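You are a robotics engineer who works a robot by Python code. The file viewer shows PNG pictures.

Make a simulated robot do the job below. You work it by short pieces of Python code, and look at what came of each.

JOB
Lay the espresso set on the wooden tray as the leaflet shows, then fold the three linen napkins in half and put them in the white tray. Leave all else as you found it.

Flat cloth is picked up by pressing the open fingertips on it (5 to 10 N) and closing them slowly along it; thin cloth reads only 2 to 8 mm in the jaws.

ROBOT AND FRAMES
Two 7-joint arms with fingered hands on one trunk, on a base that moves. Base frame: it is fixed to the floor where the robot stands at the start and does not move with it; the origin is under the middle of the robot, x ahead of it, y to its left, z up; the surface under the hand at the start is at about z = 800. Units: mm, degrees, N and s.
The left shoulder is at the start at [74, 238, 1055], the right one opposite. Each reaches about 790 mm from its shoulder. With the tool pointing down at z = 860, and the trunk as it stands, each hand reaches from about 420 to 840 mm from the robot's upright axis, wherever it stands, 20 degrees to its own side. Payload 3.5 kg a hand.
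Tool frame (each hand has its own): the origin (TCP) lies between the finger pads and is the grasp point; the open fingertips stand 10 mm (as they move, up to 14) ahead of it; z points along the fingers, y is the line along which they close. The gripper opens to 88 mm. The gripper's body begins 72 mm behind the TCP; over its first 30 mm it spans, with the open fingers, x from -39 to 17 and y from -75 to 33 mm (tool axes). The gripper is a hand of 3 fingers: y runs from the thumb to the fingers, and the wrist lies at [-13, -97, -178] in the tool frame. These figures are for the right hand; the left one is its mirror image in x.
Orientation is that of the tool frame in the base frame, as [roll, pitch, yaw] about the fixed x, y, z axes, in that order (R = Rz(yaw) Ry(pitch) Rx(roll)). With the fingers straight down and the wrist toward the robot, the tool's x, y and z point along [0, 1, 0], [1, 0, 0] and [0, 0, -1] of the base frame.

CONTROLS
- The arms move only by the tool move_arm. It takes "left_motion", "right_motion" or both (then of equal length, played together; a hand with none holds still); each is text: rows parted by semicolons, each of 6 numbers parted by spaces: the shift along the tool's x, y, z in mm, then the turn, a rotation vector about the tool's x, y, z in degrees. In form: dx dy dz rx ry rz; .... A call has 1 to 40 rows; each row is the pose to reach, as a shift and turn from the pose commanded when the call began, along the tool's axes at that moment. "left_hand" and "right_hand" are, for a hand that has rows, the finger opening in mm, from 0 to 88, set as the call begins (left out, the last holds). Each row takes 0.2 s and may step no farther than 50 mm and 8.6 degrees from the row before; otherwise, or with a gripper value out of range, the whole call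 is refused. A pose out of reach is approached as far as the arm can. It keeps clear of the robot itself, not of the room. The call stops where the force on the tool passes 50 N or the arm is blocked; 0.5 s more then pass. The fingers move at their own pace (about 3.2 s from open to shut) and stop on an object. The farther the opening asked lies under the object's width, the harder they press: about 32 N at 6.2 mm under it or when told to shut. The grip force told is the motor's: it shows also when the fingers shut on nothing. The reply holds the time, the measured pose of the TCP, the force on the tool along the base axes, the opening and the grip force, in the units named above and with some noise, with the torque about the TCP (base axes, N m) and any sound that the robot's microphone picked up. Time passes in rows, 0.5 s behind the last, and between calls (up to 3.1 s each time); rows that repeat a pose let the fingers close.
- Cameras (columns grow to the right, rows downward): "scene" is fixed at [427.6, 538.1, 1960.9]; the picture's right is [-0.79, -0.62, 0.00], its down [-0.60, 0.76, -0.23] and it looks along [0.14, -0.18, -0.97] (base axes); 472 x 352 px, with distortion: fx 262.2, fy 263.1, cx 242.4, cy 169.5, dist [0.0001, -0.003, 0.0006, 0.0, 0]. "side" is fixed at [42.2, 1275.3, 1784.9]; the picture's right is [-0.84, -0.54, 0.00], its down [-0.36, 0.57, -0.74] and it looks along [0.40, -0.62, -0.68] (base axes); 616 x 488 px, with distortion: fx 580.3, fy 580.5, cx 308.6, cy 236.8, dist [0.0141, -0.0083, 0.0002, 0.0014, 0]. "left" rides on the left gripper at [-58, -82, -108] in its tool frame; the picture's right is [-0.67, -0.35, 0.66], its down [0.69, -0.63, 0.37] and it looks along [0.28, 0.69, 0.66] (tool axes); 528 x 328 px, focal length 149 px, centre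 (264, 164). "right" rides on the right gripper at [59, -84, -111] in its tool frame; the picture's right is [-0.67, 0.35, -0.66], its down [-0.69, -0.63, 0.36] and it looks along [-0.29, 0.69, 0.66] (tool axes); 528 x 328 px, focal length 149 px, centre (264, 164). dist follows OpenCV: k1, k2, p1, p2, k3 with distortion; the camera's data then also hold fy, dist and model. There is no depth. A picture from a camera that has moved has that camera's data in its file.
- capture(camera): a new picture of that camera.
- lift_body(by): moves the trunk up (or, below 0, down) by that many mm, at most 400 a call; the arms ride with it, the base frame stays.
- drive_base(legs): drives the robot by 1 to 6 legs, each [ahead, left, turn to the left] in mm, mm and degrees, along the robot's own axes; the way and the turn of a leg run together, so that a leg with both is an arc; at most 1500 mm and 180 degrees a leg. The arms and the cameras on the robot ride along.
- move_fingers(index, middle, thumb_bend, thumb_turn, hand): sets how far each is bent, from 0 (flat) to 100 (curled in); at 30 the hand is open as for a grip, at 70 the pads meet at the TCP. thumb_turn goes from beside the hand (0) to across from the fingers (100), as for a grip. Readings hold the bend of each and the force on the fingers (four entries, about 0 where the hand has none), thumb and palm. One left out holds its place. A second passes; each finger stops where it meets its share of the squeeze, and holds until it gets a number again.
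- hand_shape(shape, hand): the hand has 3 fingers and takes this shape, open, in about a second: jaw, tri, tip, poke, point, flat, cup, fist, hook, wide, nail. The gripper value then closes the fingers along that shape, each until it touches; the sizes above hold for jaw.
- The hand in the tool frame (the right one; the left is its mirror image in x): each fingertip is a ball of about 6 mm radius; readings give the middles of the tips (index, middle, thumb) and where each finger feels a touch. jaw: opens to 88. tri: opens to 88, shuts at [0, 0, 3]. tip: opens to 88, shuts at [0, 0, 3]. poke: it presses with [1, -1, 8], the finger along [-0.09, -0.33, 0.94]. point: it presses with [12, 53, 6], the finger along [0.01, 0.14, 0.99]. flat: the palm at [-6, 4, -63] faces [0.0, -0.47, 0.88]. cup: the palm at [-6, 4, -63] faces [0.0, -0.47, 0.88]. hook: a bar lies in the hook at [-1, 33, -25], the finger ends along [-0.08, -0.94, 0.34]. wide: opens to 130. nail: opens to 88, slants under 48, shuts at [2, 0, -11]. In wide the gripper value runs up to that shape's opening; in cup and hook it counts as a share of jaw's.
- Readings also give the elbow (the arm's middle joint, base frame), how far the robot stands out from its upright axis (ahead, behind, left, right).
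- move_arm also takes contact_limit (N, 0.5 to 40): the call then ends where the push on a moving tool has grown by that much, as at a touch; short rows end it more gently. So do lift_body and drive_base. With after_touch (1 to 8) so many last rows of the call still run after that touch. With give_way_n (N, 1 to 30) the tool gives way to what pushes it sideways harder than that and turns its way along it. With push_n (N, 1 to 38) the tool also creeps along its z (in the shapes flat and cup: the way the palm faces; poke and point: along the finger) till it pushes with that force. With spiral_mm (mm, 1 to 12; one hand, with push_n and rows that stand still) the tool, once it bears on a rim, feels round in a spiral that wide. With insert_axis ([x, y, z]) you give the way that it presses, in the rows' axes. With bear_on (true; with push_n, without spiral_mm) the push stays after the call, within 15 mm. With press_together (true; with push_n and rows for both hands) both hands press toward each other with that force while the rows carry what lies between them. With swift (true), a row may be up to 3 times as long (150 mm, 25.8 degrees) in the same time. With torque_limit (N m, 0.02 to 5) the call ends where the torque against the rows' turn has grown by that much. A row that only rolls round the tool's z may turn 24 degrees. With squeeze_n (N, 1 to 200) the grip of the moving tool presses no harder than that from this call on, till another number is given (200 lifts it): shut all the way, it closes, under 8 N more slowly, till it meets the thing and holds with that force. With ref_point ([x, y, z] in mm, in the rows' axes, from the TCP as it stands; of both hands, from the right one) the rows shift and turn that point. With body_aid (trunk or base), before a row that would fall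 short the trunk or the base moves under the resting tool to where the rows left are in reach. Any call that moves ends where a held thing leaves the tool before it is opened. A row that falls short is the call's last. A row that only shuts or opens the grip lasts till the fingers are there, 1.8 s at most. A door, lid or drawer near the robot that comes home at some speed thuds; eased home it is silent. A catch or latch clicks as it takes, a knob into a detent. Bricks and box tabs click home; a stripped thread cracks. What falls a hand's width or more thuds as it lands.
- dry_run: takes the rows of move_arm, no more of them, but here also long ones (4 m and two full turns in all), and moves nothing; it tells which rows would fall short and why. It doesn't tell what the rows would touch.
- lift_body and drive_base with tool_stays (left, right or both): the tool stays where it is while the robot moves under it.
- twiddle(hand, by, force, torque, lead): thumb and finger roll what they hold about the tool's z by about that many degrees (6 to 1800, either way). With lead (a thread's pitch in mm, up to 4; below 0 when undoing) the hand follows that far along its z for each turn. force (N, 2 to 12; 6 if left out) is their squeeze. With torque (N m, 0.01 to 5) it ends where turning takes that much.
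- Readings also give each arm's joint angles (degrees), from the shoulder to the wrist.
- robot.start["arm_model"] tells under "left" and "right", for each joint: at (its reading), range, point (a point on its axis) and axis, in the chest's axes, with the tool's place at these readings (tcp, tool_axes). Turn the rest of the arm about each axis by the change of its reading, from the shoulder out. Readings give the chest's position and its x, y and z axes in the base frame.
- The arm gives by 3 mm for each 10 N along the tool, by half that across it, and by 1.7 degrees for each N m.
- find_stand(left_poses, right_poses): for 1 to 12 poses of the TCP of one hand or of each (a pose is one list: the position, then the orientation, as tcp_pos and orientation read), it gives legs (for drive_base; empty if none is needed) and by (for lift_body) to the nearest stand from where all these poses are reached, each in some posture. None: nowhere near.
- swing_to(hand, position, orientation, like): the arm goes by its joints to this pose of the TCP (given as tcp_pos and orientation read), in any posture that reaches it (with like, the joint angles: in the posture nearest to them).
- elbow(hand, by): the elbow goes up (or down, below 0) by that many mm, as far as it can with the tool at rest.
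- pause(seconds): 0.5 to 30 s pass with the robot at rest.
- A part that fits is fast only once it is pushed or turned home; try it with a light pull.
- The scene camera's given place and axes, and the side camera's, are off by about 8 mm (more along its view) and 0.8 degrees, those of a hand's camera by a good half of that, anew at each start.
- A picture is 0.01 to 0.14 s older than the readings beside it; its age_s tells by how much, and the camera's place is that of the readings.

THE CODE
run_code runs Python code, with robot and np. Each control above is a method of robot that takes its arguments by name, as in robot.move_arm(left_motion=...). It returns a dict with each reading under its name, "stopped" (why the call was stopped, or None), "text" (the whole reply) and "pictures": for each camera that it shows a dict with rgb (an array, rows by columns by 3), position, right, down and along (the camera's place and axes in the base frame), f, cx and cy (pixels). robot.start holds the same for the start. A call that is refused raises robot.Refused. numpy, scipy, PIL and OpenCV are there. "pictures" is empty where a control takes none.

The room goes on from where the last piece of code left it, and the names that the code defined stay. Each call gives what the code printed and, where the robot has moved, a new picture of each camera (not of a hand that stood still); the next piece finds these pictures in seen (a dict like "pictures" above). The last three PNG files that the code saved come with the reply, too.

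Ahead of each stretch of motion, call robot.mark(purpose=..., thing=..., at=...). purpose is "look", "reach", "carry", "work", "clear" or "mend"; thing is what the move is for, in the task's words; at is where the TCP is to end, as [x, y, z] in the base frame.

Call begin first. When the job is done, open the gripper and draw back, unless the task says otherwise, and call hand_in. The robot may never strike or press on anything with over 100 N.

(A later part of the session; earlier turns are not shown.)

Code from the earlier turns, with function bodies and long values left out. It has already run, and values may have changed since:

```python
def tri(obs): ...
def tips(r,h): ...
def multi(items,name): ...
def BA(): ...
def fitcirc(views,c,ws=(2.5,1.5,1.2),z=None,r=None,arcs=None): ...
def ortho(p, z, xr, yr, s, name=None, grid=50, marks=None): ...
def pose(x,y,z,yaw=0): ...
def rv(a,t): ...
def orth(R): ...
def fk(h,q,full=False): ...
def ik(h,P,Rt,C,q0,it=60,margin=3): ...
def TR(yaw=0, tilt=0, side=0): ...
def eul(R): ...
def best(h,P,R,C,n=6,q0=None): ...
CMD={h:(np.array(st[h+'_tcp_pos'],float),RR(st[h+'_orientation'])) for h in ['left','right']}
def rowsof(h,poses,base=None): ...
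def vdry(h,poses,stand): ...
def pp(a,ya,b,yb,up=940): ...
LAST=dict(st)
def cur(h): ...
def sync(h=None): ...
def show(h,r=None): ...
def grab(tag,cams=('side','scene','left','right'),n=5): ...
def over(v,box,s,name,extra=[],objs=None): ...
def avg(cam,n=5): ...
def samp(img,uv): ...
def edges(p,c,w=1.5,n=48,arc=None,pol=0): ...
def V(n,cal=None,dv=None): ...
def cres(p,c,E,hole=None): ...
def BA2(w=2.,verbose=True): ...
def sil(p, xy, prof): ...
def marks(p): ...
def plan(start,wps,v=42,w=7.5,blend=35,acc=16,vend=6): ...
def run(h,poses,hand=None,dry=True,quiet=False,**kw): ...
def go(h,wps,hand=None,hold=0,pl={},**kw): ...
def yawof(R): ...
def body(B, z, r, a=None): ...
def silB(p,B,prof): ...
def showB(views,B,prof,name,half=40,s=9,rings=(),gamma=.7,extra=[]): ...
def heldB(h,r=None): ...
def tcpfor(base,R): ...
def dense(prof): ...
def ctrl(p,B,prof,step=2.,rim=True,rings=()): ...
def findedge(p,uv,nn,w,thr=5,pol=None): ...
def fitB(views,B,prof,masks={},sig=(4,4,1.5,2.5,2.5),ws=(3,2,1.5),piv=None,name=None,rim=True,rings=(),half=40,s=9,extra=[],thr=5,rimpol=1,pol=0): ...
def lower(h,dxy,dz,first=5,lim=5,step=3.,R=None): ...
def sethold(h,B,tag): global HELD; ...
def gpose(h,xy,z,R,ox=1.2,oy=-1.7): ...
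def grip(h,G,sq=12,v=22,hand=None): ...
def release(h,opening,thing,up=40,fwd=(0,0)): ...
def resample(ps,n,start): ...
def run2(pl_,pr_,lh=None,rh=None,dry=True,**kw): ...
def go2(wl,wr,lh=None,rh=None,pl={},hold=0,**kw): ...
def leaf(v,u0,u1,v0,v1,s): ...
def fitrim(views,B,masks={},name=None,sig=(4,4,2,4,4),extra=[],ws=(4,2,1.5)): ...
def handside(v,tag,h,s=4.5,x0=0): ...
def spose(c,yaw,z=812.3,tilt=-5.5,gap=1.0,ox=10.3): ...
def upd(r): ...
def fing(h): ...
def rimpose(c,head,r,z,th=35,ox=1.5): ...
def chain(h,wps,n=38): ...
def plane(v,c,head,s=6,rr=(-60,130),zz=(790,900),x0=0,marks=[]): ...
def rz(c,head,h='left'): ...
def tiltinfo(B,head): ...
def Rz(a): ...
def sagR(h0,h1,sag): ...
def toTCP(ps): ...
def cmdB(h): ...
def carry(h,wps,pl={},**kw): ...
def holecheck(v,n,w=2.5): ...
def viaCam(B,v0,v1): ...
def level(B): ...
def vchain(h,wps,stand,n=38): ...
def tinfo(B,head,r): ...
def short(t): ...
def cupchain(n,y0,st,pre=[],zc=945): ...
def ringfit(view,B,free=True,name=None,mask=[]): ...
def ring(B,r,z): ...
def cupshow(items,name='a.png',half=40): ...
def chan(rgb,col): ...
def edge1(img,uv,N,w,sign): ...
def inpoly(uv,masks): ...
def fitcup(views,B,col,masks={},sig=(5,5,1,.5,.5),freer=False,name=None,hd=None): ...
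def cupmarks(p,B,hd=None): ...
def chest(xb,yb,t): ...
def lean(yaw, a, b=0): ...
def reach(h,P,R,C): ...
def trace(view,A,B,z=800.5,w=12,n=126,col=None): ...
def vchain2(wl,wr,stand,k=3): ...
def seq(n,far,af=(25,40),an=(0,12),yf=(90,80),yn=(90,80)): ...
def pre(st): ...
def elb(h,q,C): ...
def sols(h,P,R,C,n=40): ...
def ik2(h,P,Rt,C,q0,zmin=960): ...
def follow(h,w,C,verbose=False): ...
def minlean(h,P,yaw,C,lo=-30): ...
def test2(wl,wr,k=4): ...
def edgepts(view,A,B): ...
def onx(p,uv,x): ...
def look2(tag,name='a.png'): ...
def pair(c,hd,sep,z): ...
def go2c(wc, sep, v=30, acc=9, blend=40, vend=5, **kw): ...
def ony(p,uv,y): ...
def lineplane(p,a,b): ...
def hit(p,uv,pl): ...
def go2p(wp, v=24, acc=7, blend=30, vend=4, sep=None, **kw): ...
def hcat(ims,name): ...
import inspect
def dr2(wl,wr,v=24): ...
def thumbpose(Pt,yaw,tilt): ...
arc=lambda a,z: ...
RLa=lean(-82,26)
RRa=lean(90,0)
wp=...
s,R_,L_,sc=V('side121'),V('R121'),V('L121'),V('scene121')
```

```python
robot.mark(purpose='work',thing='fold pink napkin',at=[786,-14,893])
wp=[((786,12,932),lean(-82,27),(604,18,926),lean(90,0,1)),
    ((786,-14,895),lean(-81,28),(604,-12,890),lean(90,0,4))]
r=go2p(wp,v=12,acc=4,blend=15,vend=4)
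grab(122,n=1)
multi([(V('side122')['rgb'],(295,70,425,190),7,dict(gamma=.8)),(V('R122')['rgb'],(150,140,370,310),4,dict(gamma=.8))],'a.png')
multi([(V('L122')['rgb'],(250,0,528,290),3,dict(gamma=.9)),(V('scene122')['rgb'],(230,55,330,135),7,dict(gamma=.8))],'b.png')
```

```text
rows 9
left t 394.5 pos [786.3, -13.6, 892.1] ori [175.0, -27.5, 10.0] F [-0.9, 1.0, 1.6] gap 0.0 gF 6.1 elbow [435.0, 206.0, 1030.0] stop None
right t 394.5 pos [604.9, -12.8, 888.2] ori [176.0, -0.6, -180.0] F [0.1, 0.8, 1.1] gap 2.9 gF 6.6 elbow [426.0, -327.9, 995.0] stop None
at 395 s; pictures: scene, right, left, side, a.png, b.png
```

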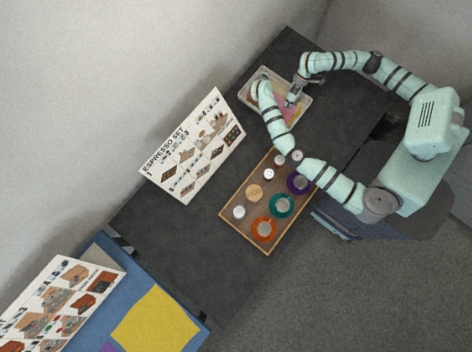

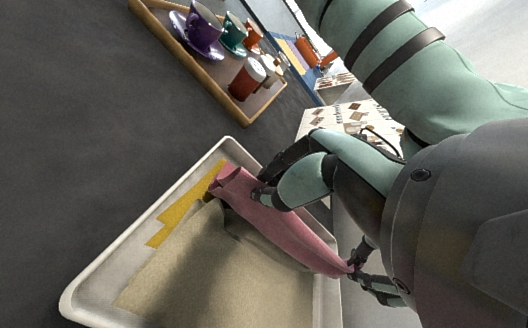

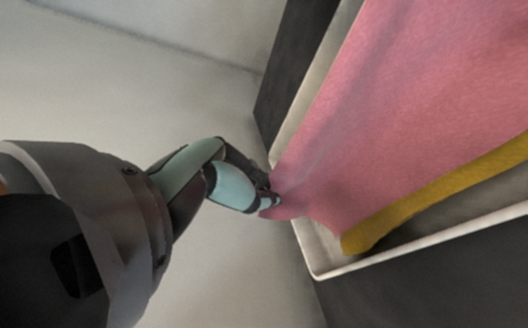

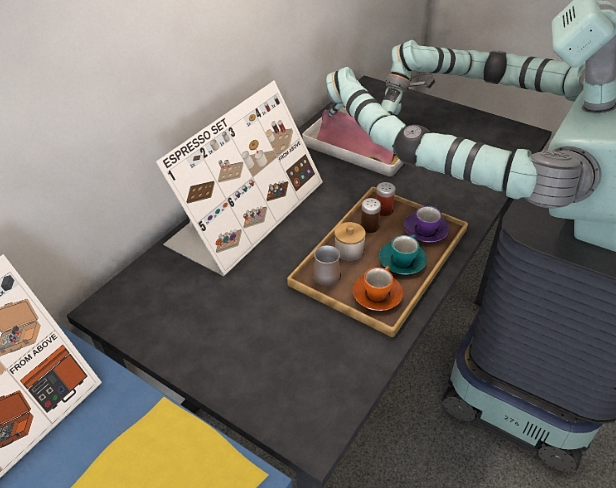

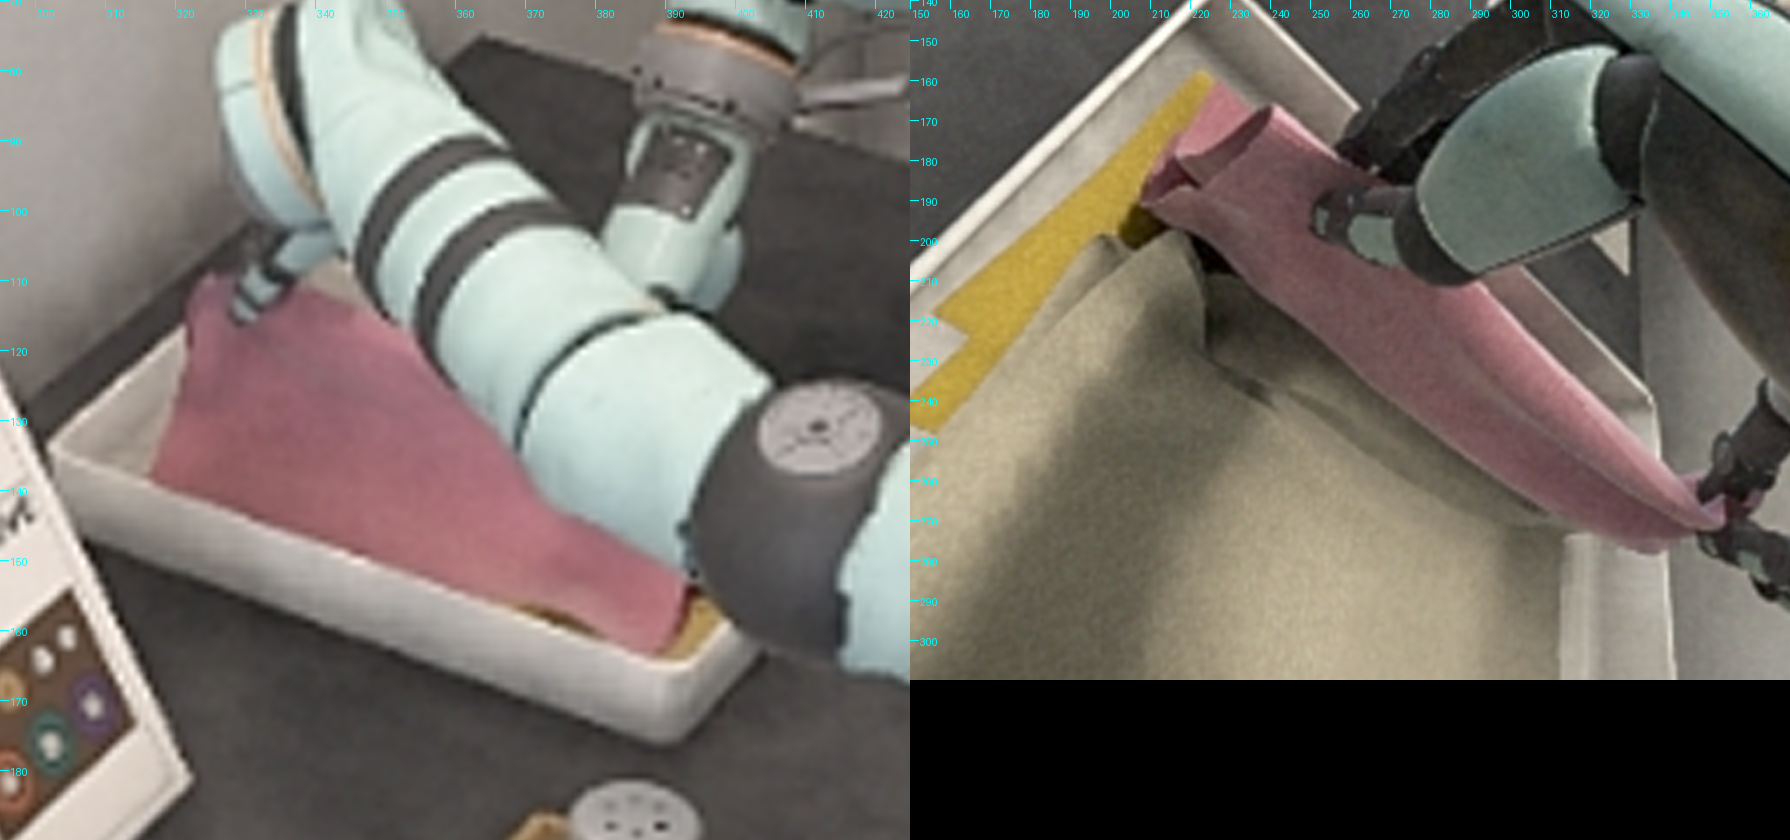

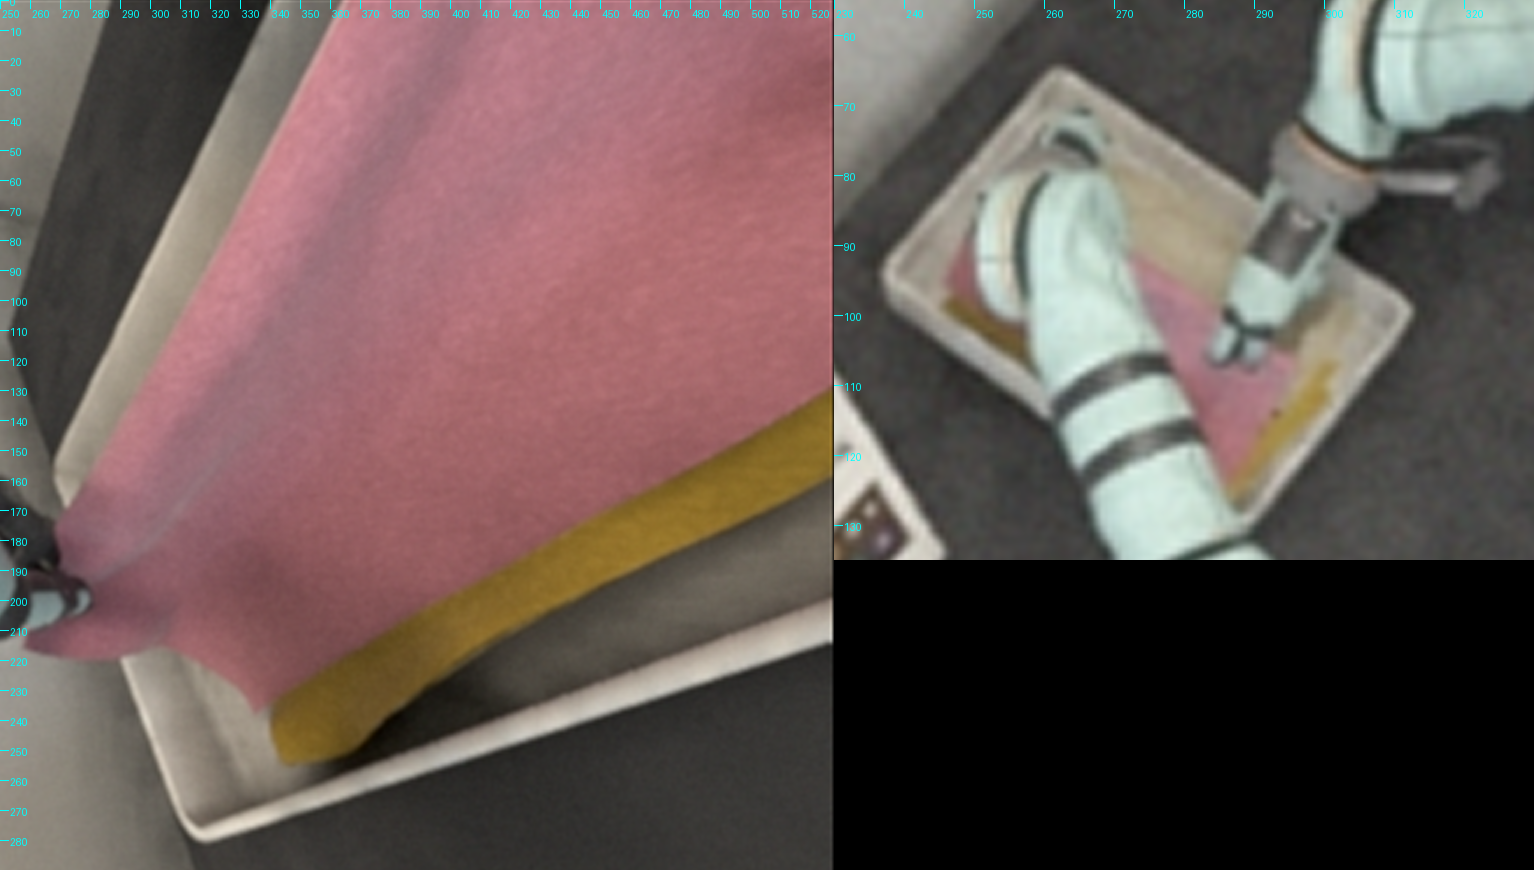

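```python
robot.mark(purpose='work',thing='fold pink napkin',at=[786,-66,837])
wp=[((786,-42,866),lean(-80,30),(604,-42,862),lean(90,0,8)),
    ((786,-66,838),lean(-79,31),(604,-68,836),lean(90,0,10))]
r=go2p(wp,v=11,acc=4,blend=15,vend=3)
print(tips(LAST,'left'),tips(LAST,'right'))
grab(123,n=1)
multi([(V('R123')['rgb'],(150,110,390,310),4,dict(gamma=.8)),(V('L123')['rgb'],(200,20,528,320),2.6,dict(gamma=.9))],'a.png') if False else None
multi([(V('R123')['rgb'],(150,110,390,310),4,dict(gamma=.8)),(V('L123')['rgb'],(220,40,528,320),3,dict(gamma=.9))],'a.png')
hcat([ortho(V('R123'),822,(530,860),(-150,80),2.6),ortho(V('L123'),822,(530,860),(-150,80),2.6),ortho(V('scene123'),822,(530,860),(-150,80),2.6)],'c.png')
```

```text
rows 10
left t 397.4 pos [786.6, -66.2, 836.1] ori [173.5, -30.4, 12.9] F [0.0, 1.4, 0.5] gap 0.0 gF 6.1 elbow [430.0, 165.0, 1001.0] stop None
right t 397.4 pos [605.0, -68.2, 834.6] ori [170.0, -0.2, 179.9] F [-0.5, 0.8, 0.3] gap 2.9 gF 6.0 elbow [397.0, -377.0, 946.0] stop None
[[784.8 -68.  831.7]
 [795.2 -64.1 838.1]
 [786.  -57.  832.4]] [[600.2 -64.5 832.5]
 [613.9 -63.8 832. ]
 [604.6 -75.8 831.2]]
at 397 s; pictures: scene, right, left, side, a.png, c.png
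```

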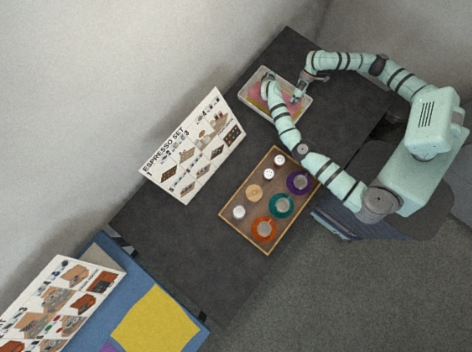

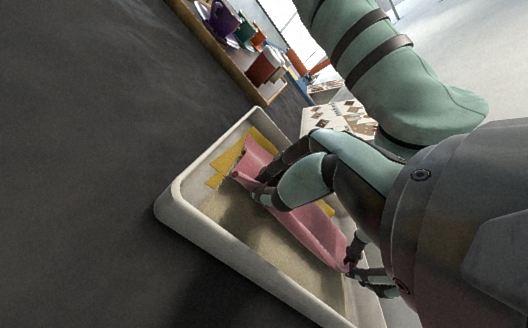

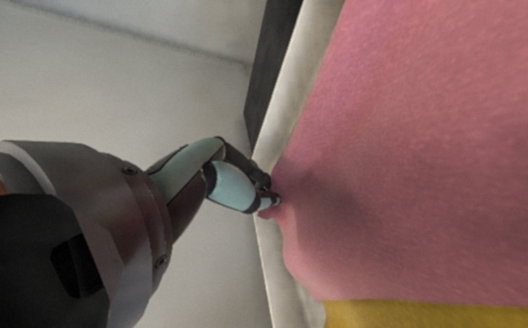

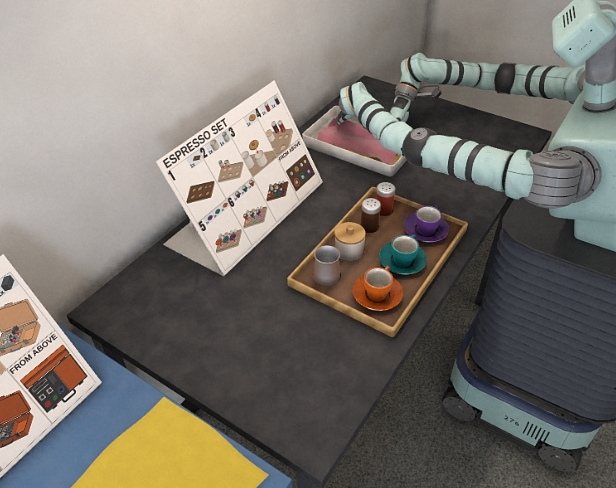

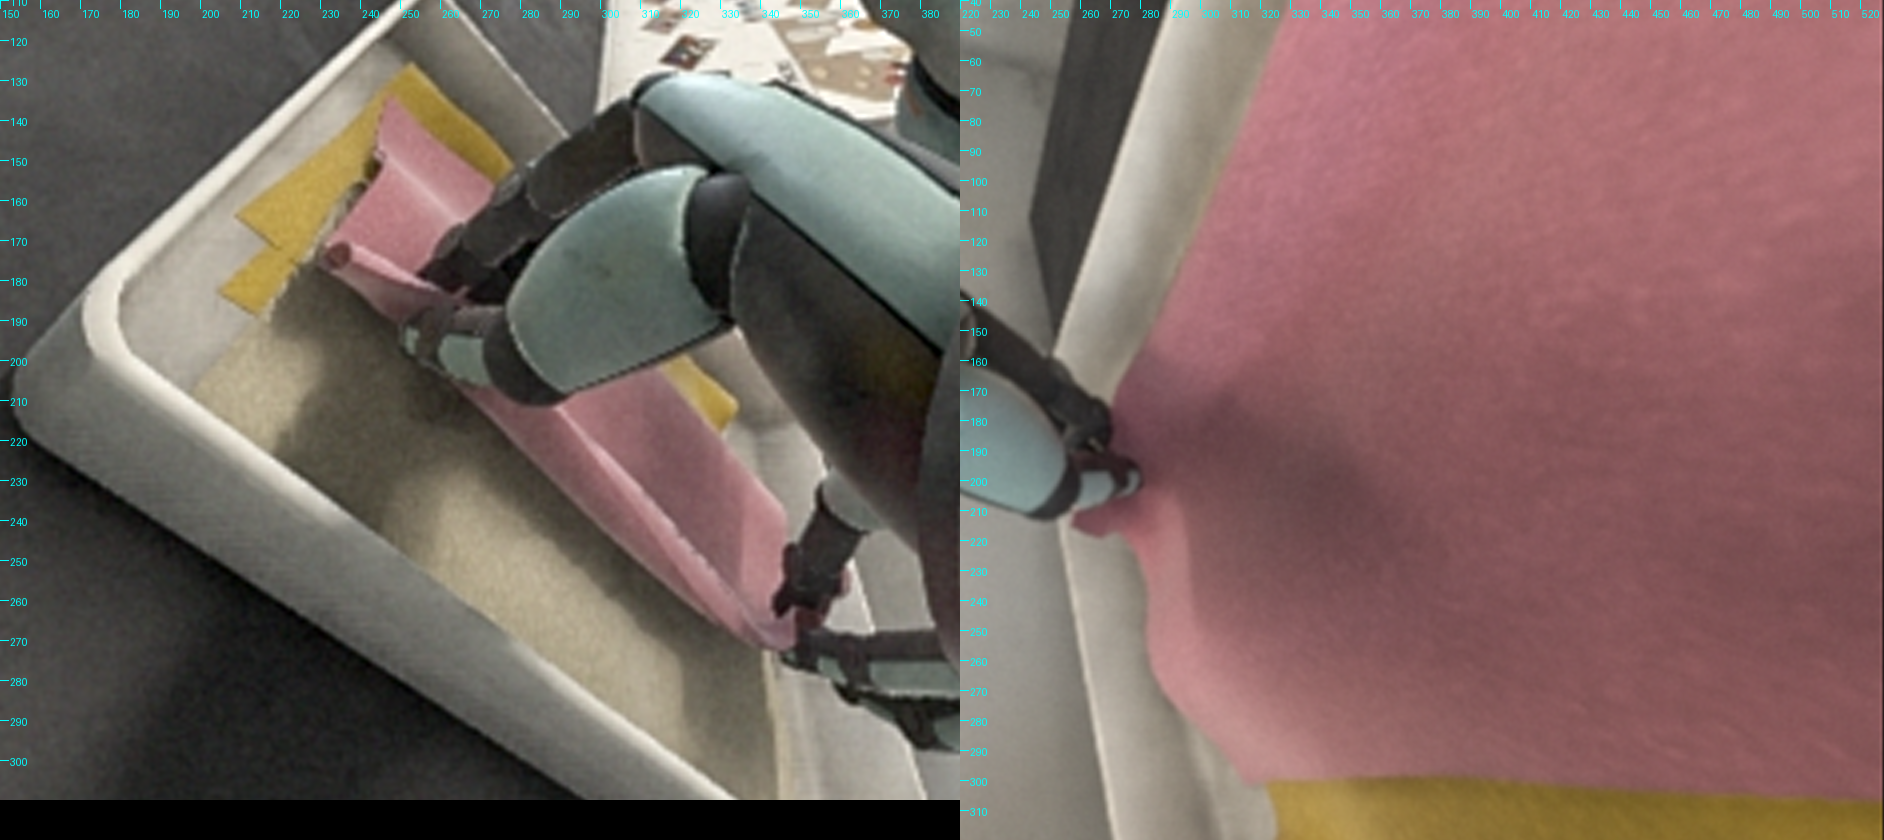

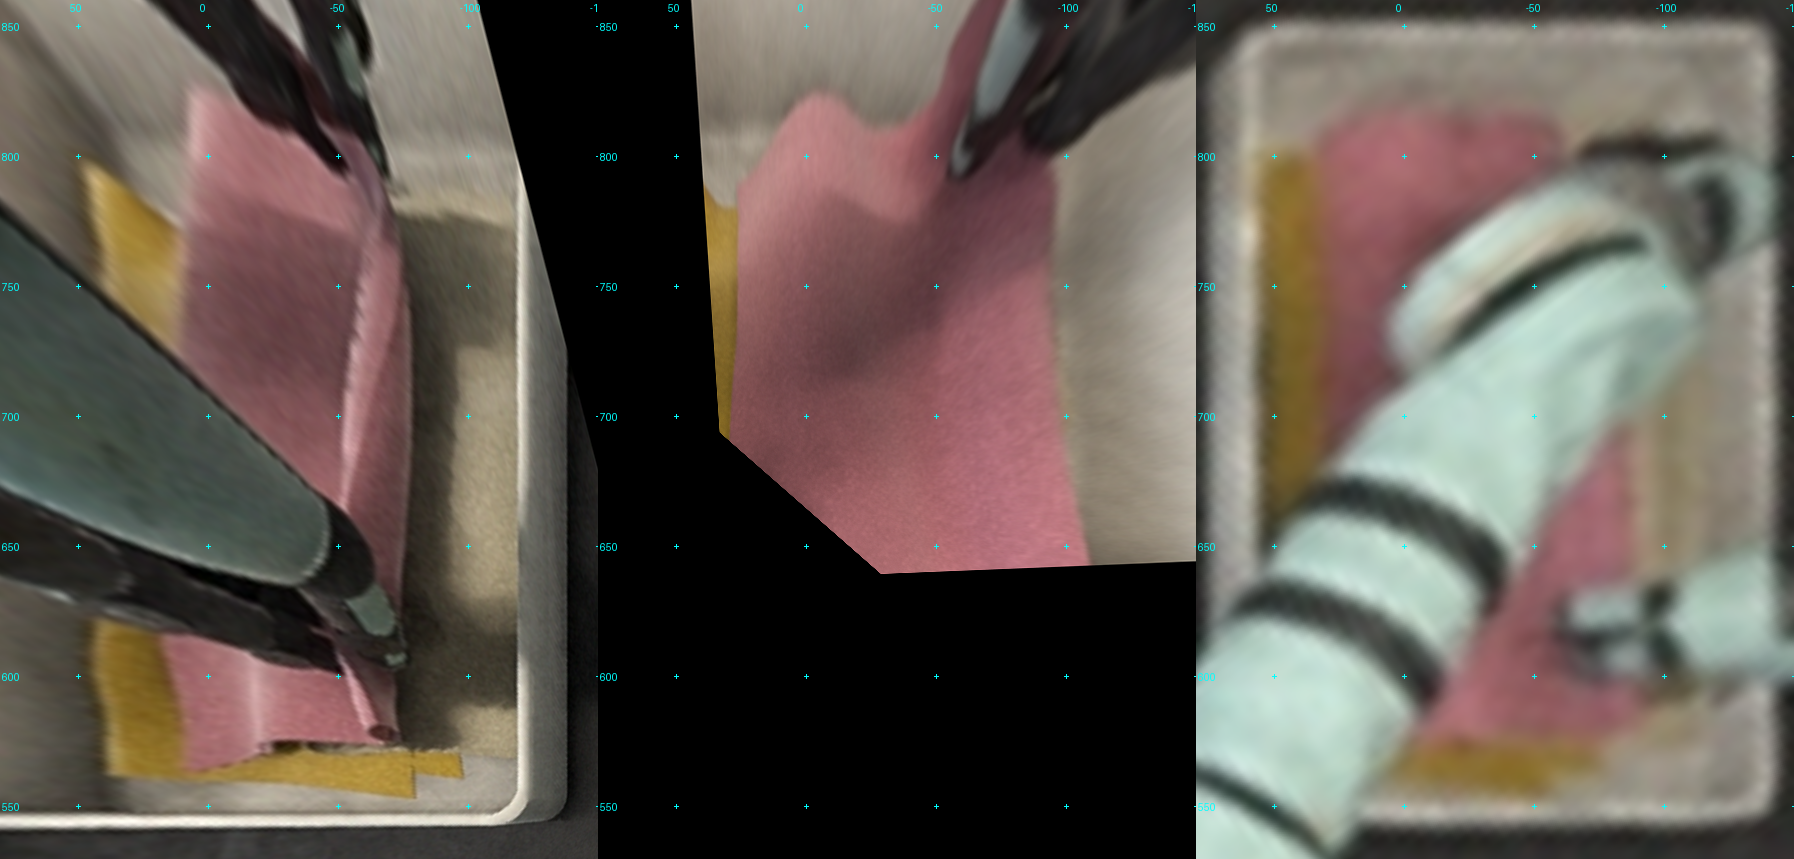

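```python
robot.mark(purpose='clear',thing='pink napkin',at=[786,-78,842])
PL,RLc=CMD['left']; PR,RRc=CMD['right']
f=[min(1,(i+1)/5) for i in range(6)]
a=[(PL+np.array([0,-12,2])*t,RLc) for t in f]; b=[(PR+np.array([0,-12,2])*t,RRc) for t in f]
r=run2(a,b,lh=28,rh=28,dry=True)
print(tips(LAST,'left'),tips(LAST,'right'))
grab(124,cams=('left','right'),n=1)
multi([(V('R124')['rgb'],(170,110,400,310),4,dict(gamma=.8)),(V('L124')['rgb'],(200,100,400,320),4,dict(gamma=.9))],'a.png')
```

```text
left t 398.7 pos [786.5, -77.8, 838.0] ori [173.5, -30.4, 12.9] F [-0.2, 1.7, 0.8] gap 26.9 gF 0.1 elbow [428.0, 151.0, 1005.0] stop None
right t 398.7 pos [604.3, -80.6, 836.4] ori [170.0, -0.2, 179.9] F [-0.4, 2.1, -1.2] gap 27.5 gF 0.0 elbow [394.0, -386.0, 947.0] stop None
[[787.1 -98.1 834.6]
 [799.8 -95.3 841.4]
 [784.5 -57.  832.9]] [[ 598.6  -60.3  837.3]
 [ 613.9  -60.3  836.6]
 [ 604.4 -100.   830.9]]
at 399 s; pictures: scene, right, left, side, a.png
```

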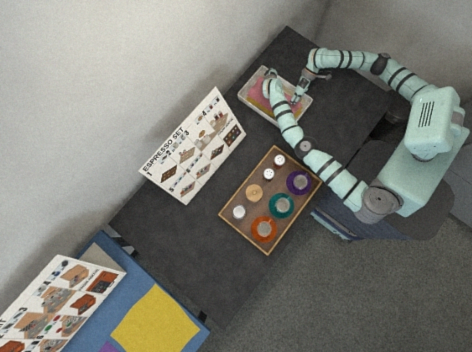

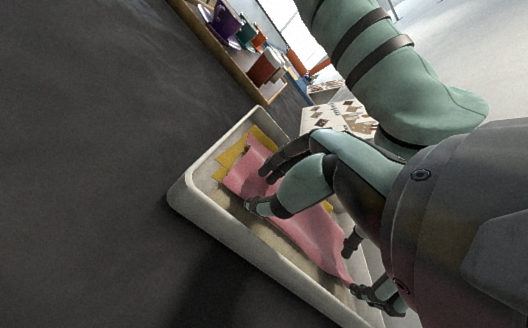

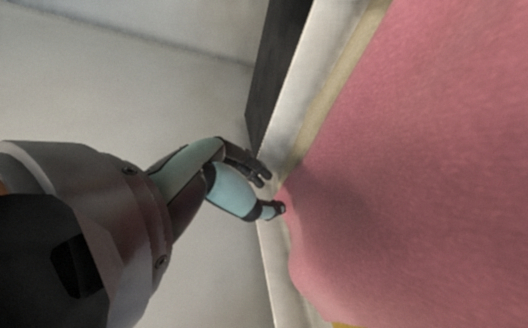

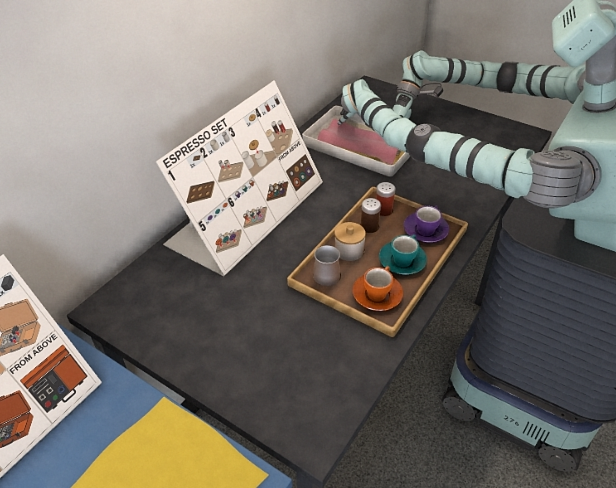

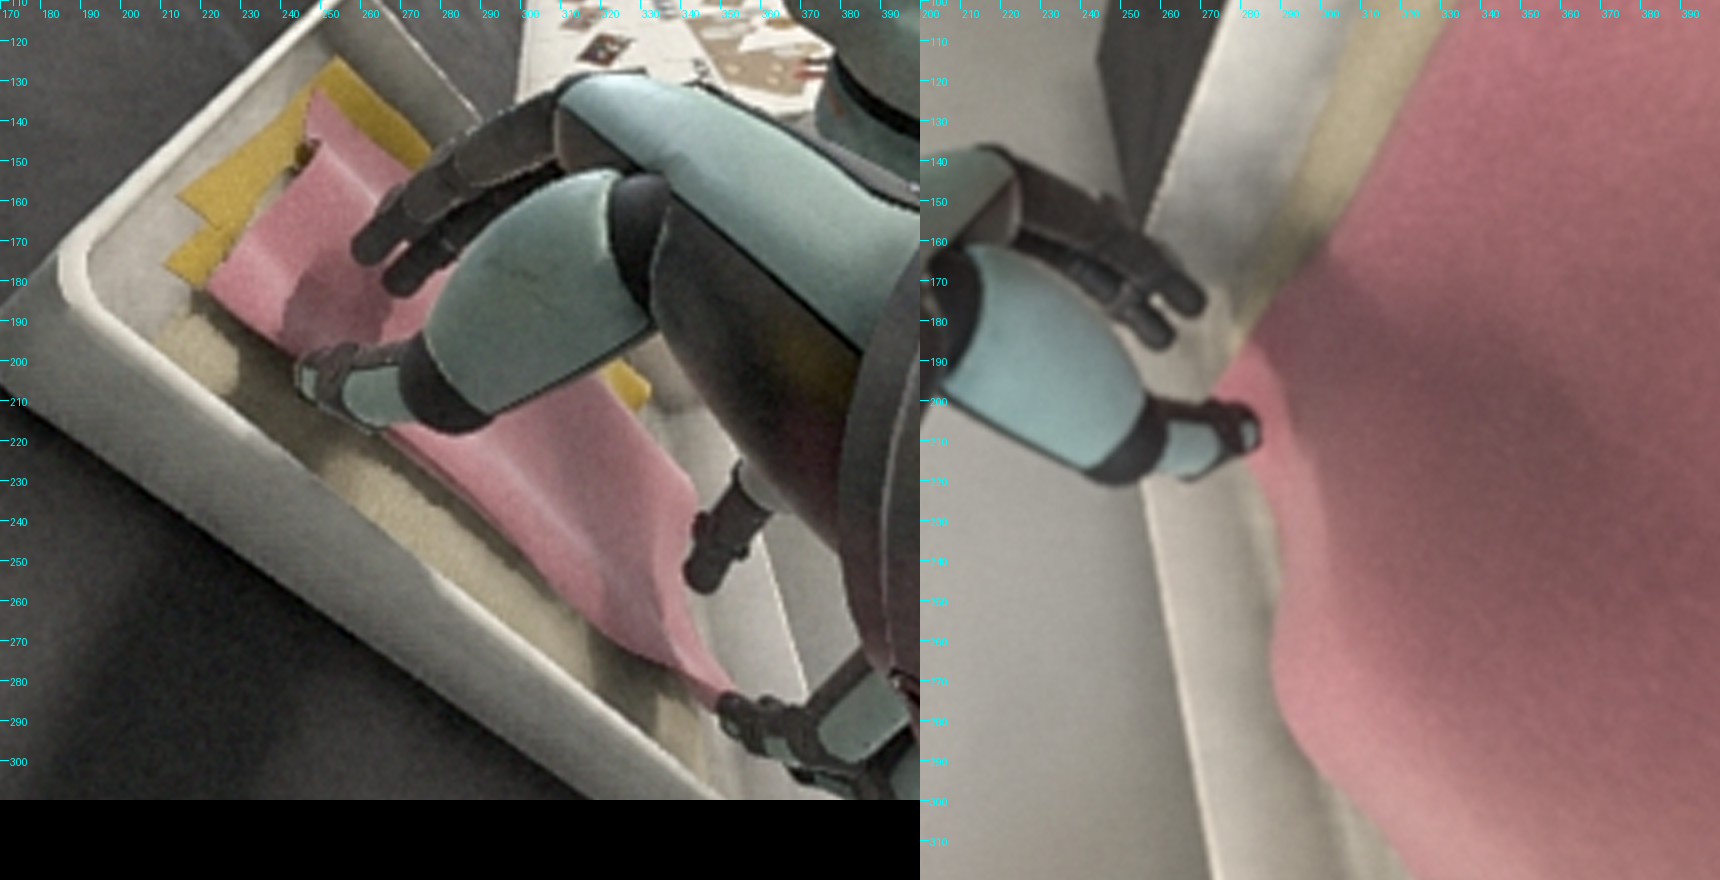

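```python
robot.mark(purpose='clear',thing='pink napkin',at=[640,55,950])
r=go2([((778,-76,885),lean(-80,30)),((650,55,950),lean(-88,8))],[((602,-82,885),lean(90,0,6)),((545,-170,950),lean(88,0,0))],pl=dict(v=26,acc=6,blend=25,vend=5))
grab(125,n=4)
hcat([ortho(V('R125'),820,(530,860),(-150,80),2.6),ortho(V('L125'),820,(530,860),(-150,80),2.6),ortho(V('scene125'),820,(530,860),(-150,80),2.6)],'c.png')
multi([(V('L125')['rgb'],(200,60,430,290),4,dict(gamma=.9)),(V('side125')['rgb'],(295,90,425,190),7,dict(gamma=.8))],'a.png')
```

```text
left t 402.6 pos [650.7, 55.6, 946.6] ori [179.3, -8.1, 2.0] F [-0.3, 2.2, -1.3] gap 26.9 gF 0.1 elbow [408.0, 327.0, 1063.0] stop None
right t 402.6 pos [546.1, -170.0, 948.7] ori [179.7, -0.3, 177.7] F [0.0, 1.1, -1.8] gap 27.5 gF 0.0 elbow [363.0, -464.0, 1034.0] stop None
at 403 s; pictures: scene, right, left, side, c.png, a.png
```

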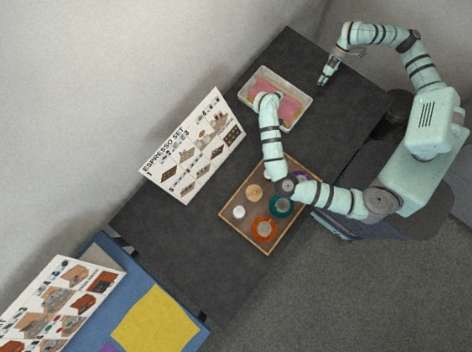

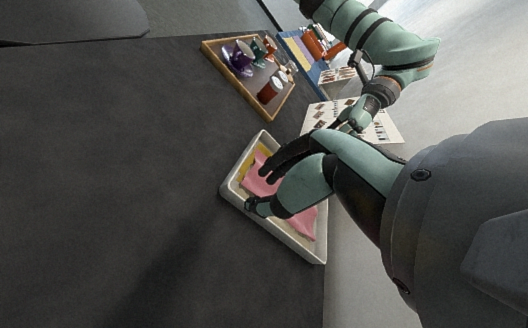

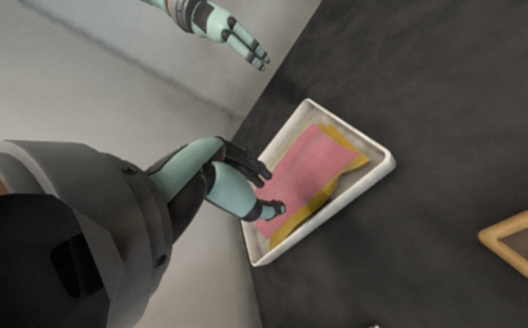

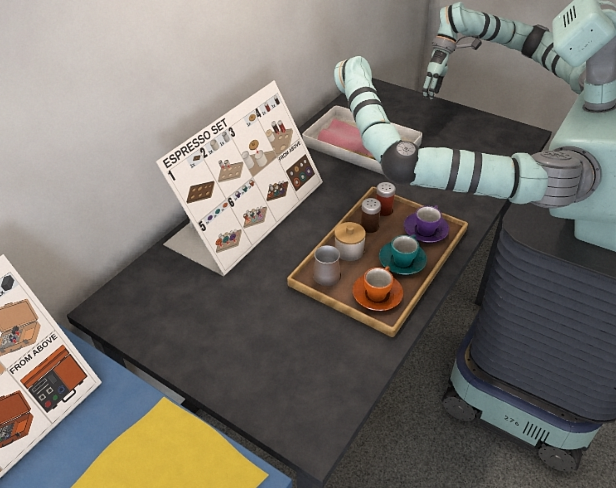

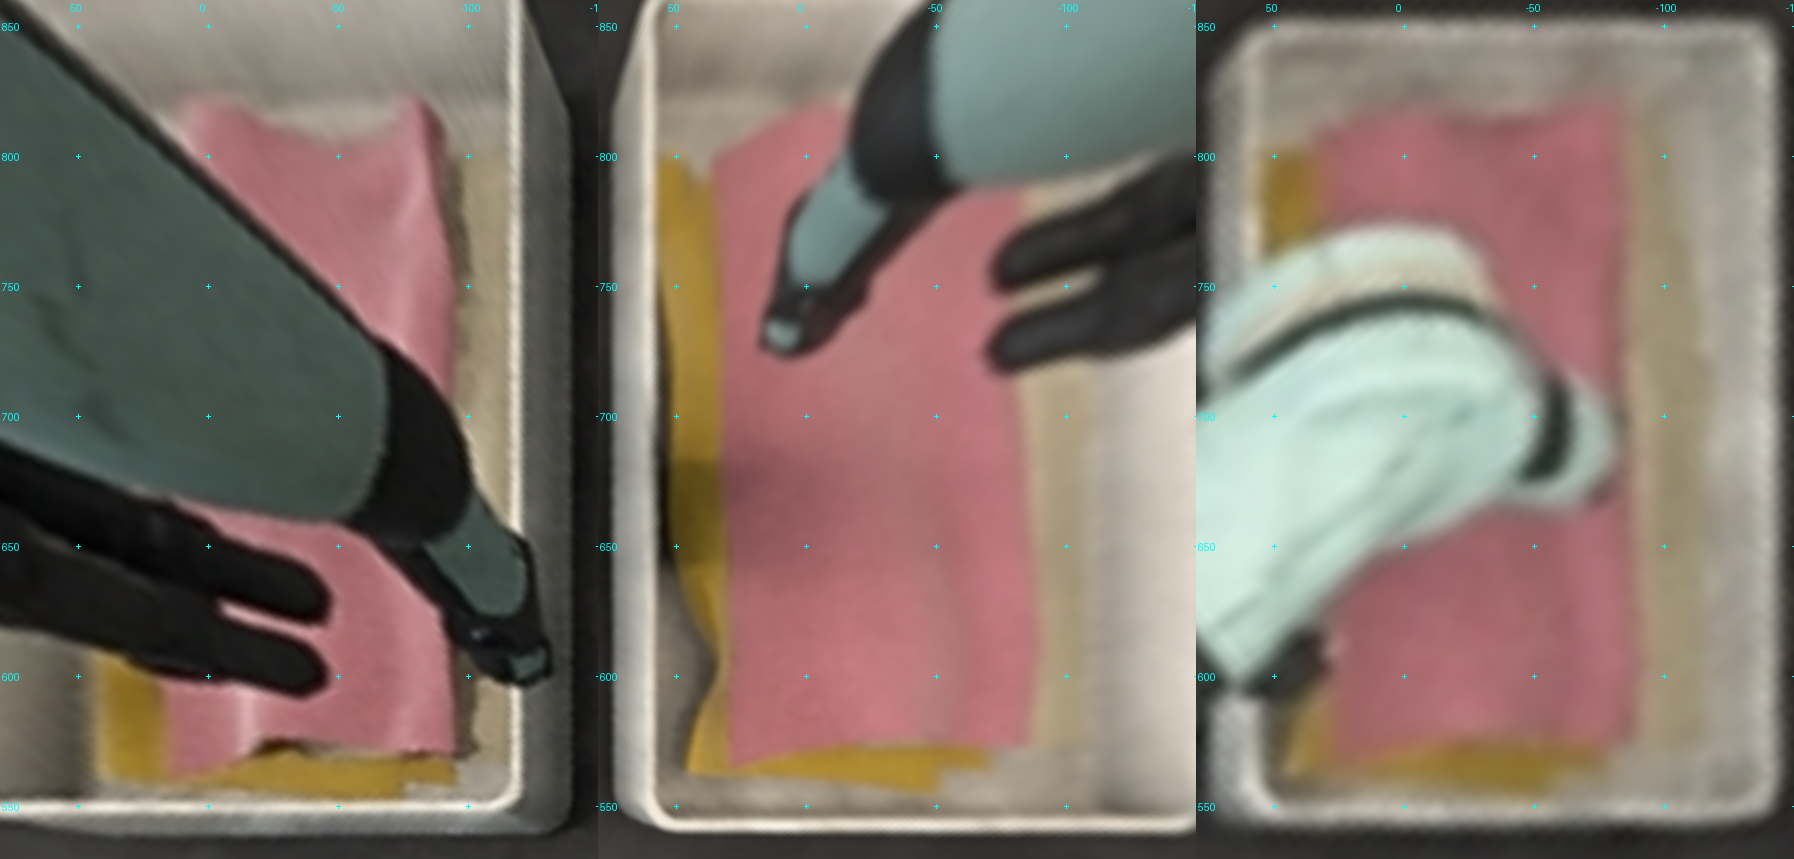

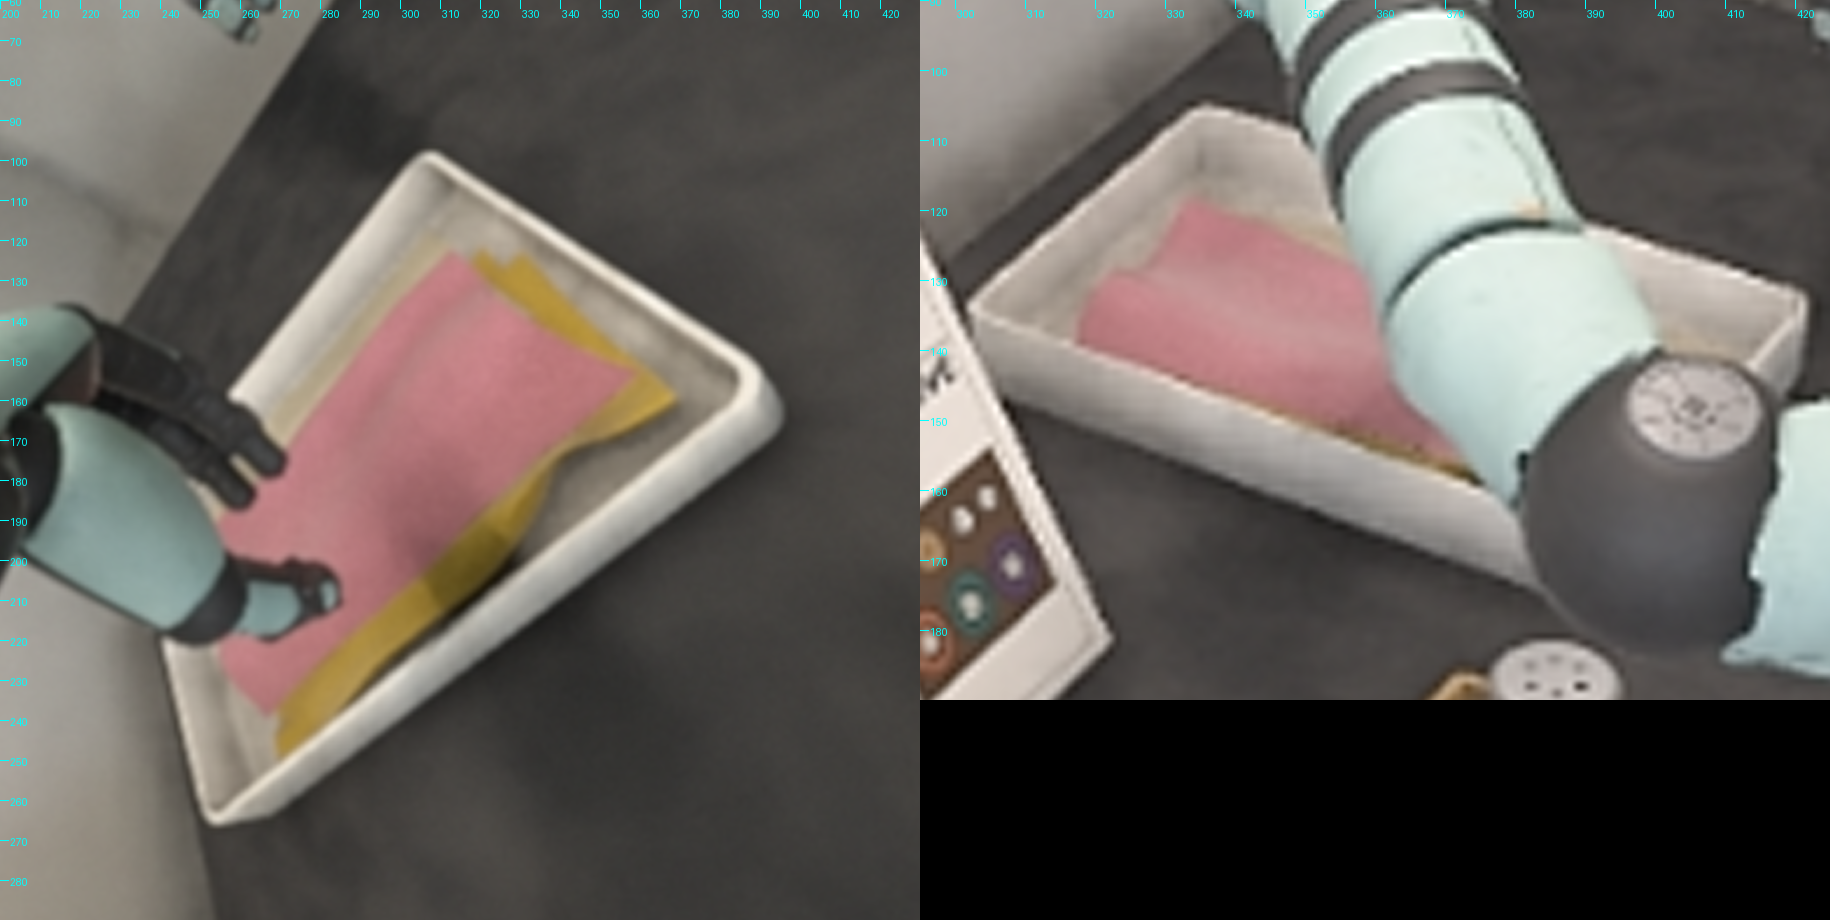

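```python
multi([(V('R122')['rgb'],(195,150,255,210),10,dict(gamma=.6)),(V('R123')['rgb'],(220,122,270,182),10,dict(gamma=.6)),(V('R124')['rgb'],(215,122,270,187),10,dict(gamma=.6))],'a.png')
multi([(V('R125')['rgb'],(228,140,278,200),14,dict(gamma=.7)),(V('R125')['rgb'],(285,195,330,255),14,dict(gamma=.7))],'b.png')
R_,L_,s,sc=V('R125'),V('L125'),V('side125'),V('scene125')
print('pink near top corner',tri([(L_,(358.5,152.5)),(V('R124'),(247.5,131.5))]))
print('pink crease near',tri([(L_,(313,123)),(V('R124'),(221,182))]))
```

```text
pink near top corner (array([563.5,  23.2, 810.9]), [array([ 0.5, -0.4]), array([0.4, 0.5])])
pink crease near (array([573.5, -89.9, 813.2]), [array([ 0.1, -0.1]), array([0.2, 0.2])])
at 403 s; pictures: a.png, b.png
```

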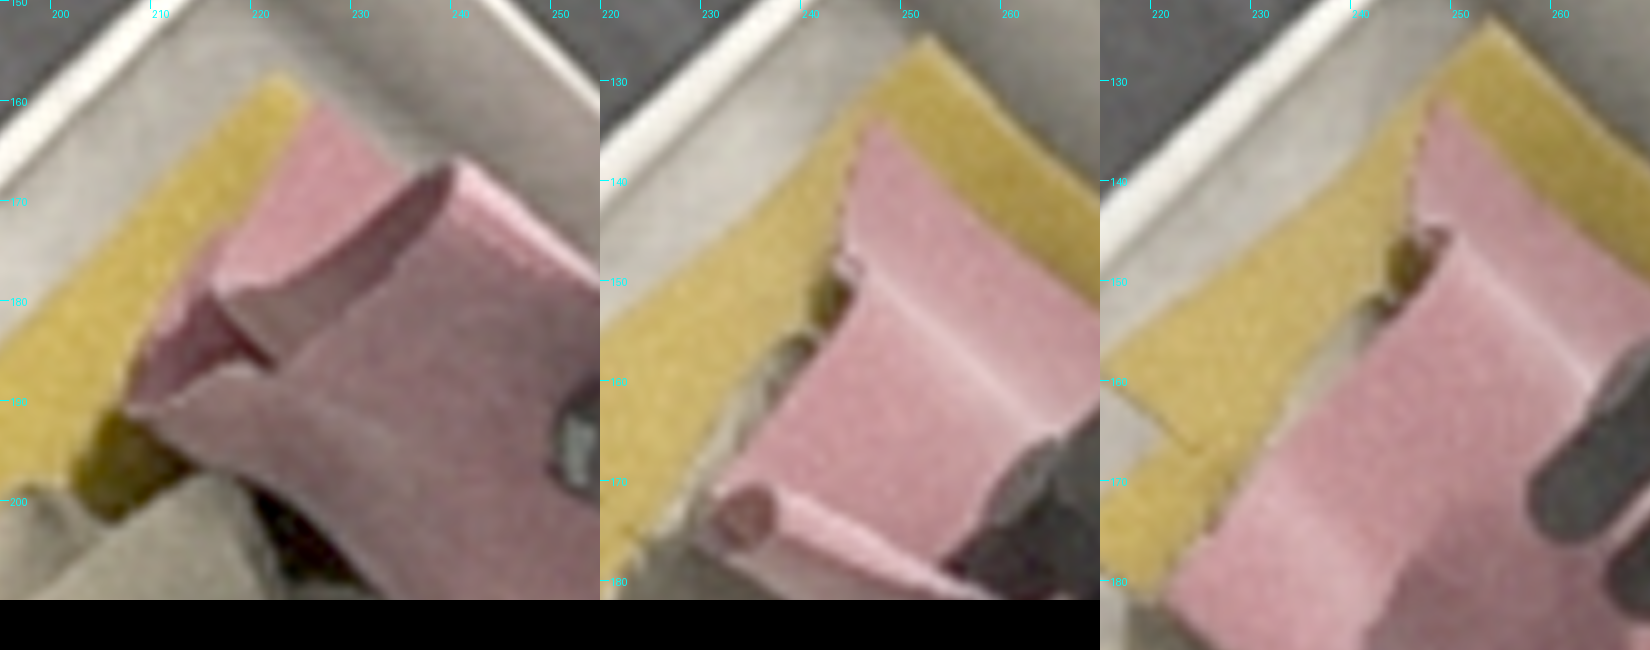

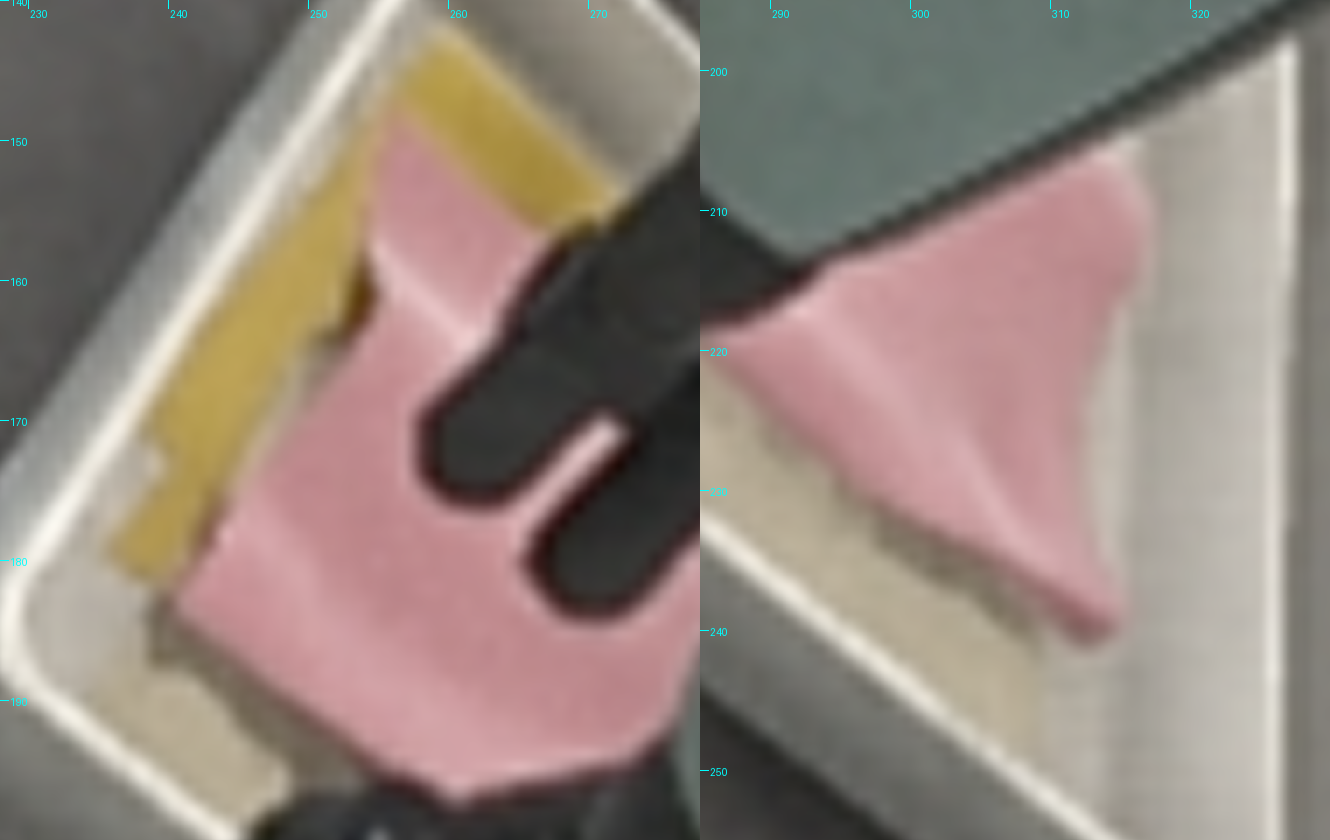

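```python
robot.mark(purpose='clear',thing='hands clear of the trays',at=[480,70,1020])
r=go2([((480,70,1020),lean(-80,0))],[((450,-270,1010),lean(75,0))],lh=88,rh=88,pl=dict(v=22,acc=6,vend=3),hold=1)
grab(126,n=4)
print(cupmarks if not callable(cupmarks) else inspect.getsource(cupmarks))
multi([(V('side126')['rgb'],(150,60,480,345),4,dict(gamma=.9))],'a.png')
hcat([ortho(V('scene126'),812,(250,880),(-180,600),1.5)],'b.png')
```

```text
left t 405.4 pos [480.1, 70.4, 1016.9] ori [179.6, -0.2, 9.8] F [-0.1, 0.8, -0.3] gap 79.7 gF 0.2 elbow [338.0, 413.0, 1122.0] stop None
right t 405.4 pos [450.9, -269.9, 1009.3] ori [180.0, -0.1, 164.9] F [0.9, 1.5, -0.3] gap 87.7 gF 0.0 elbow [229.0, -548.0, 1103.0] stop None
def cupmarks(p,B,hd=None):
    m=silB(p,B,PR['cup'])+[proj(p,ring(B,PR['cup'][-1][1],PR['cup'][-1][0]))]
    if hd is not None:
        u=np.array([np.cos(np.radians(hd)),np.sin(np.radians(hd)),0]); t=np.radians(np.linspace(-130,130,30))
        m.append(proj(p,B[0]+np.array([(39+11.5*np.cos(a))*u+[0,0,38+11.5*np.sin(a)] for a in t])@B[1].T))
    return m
at 412 s; pictures: scene, right, left, side, a.png, b.png
```

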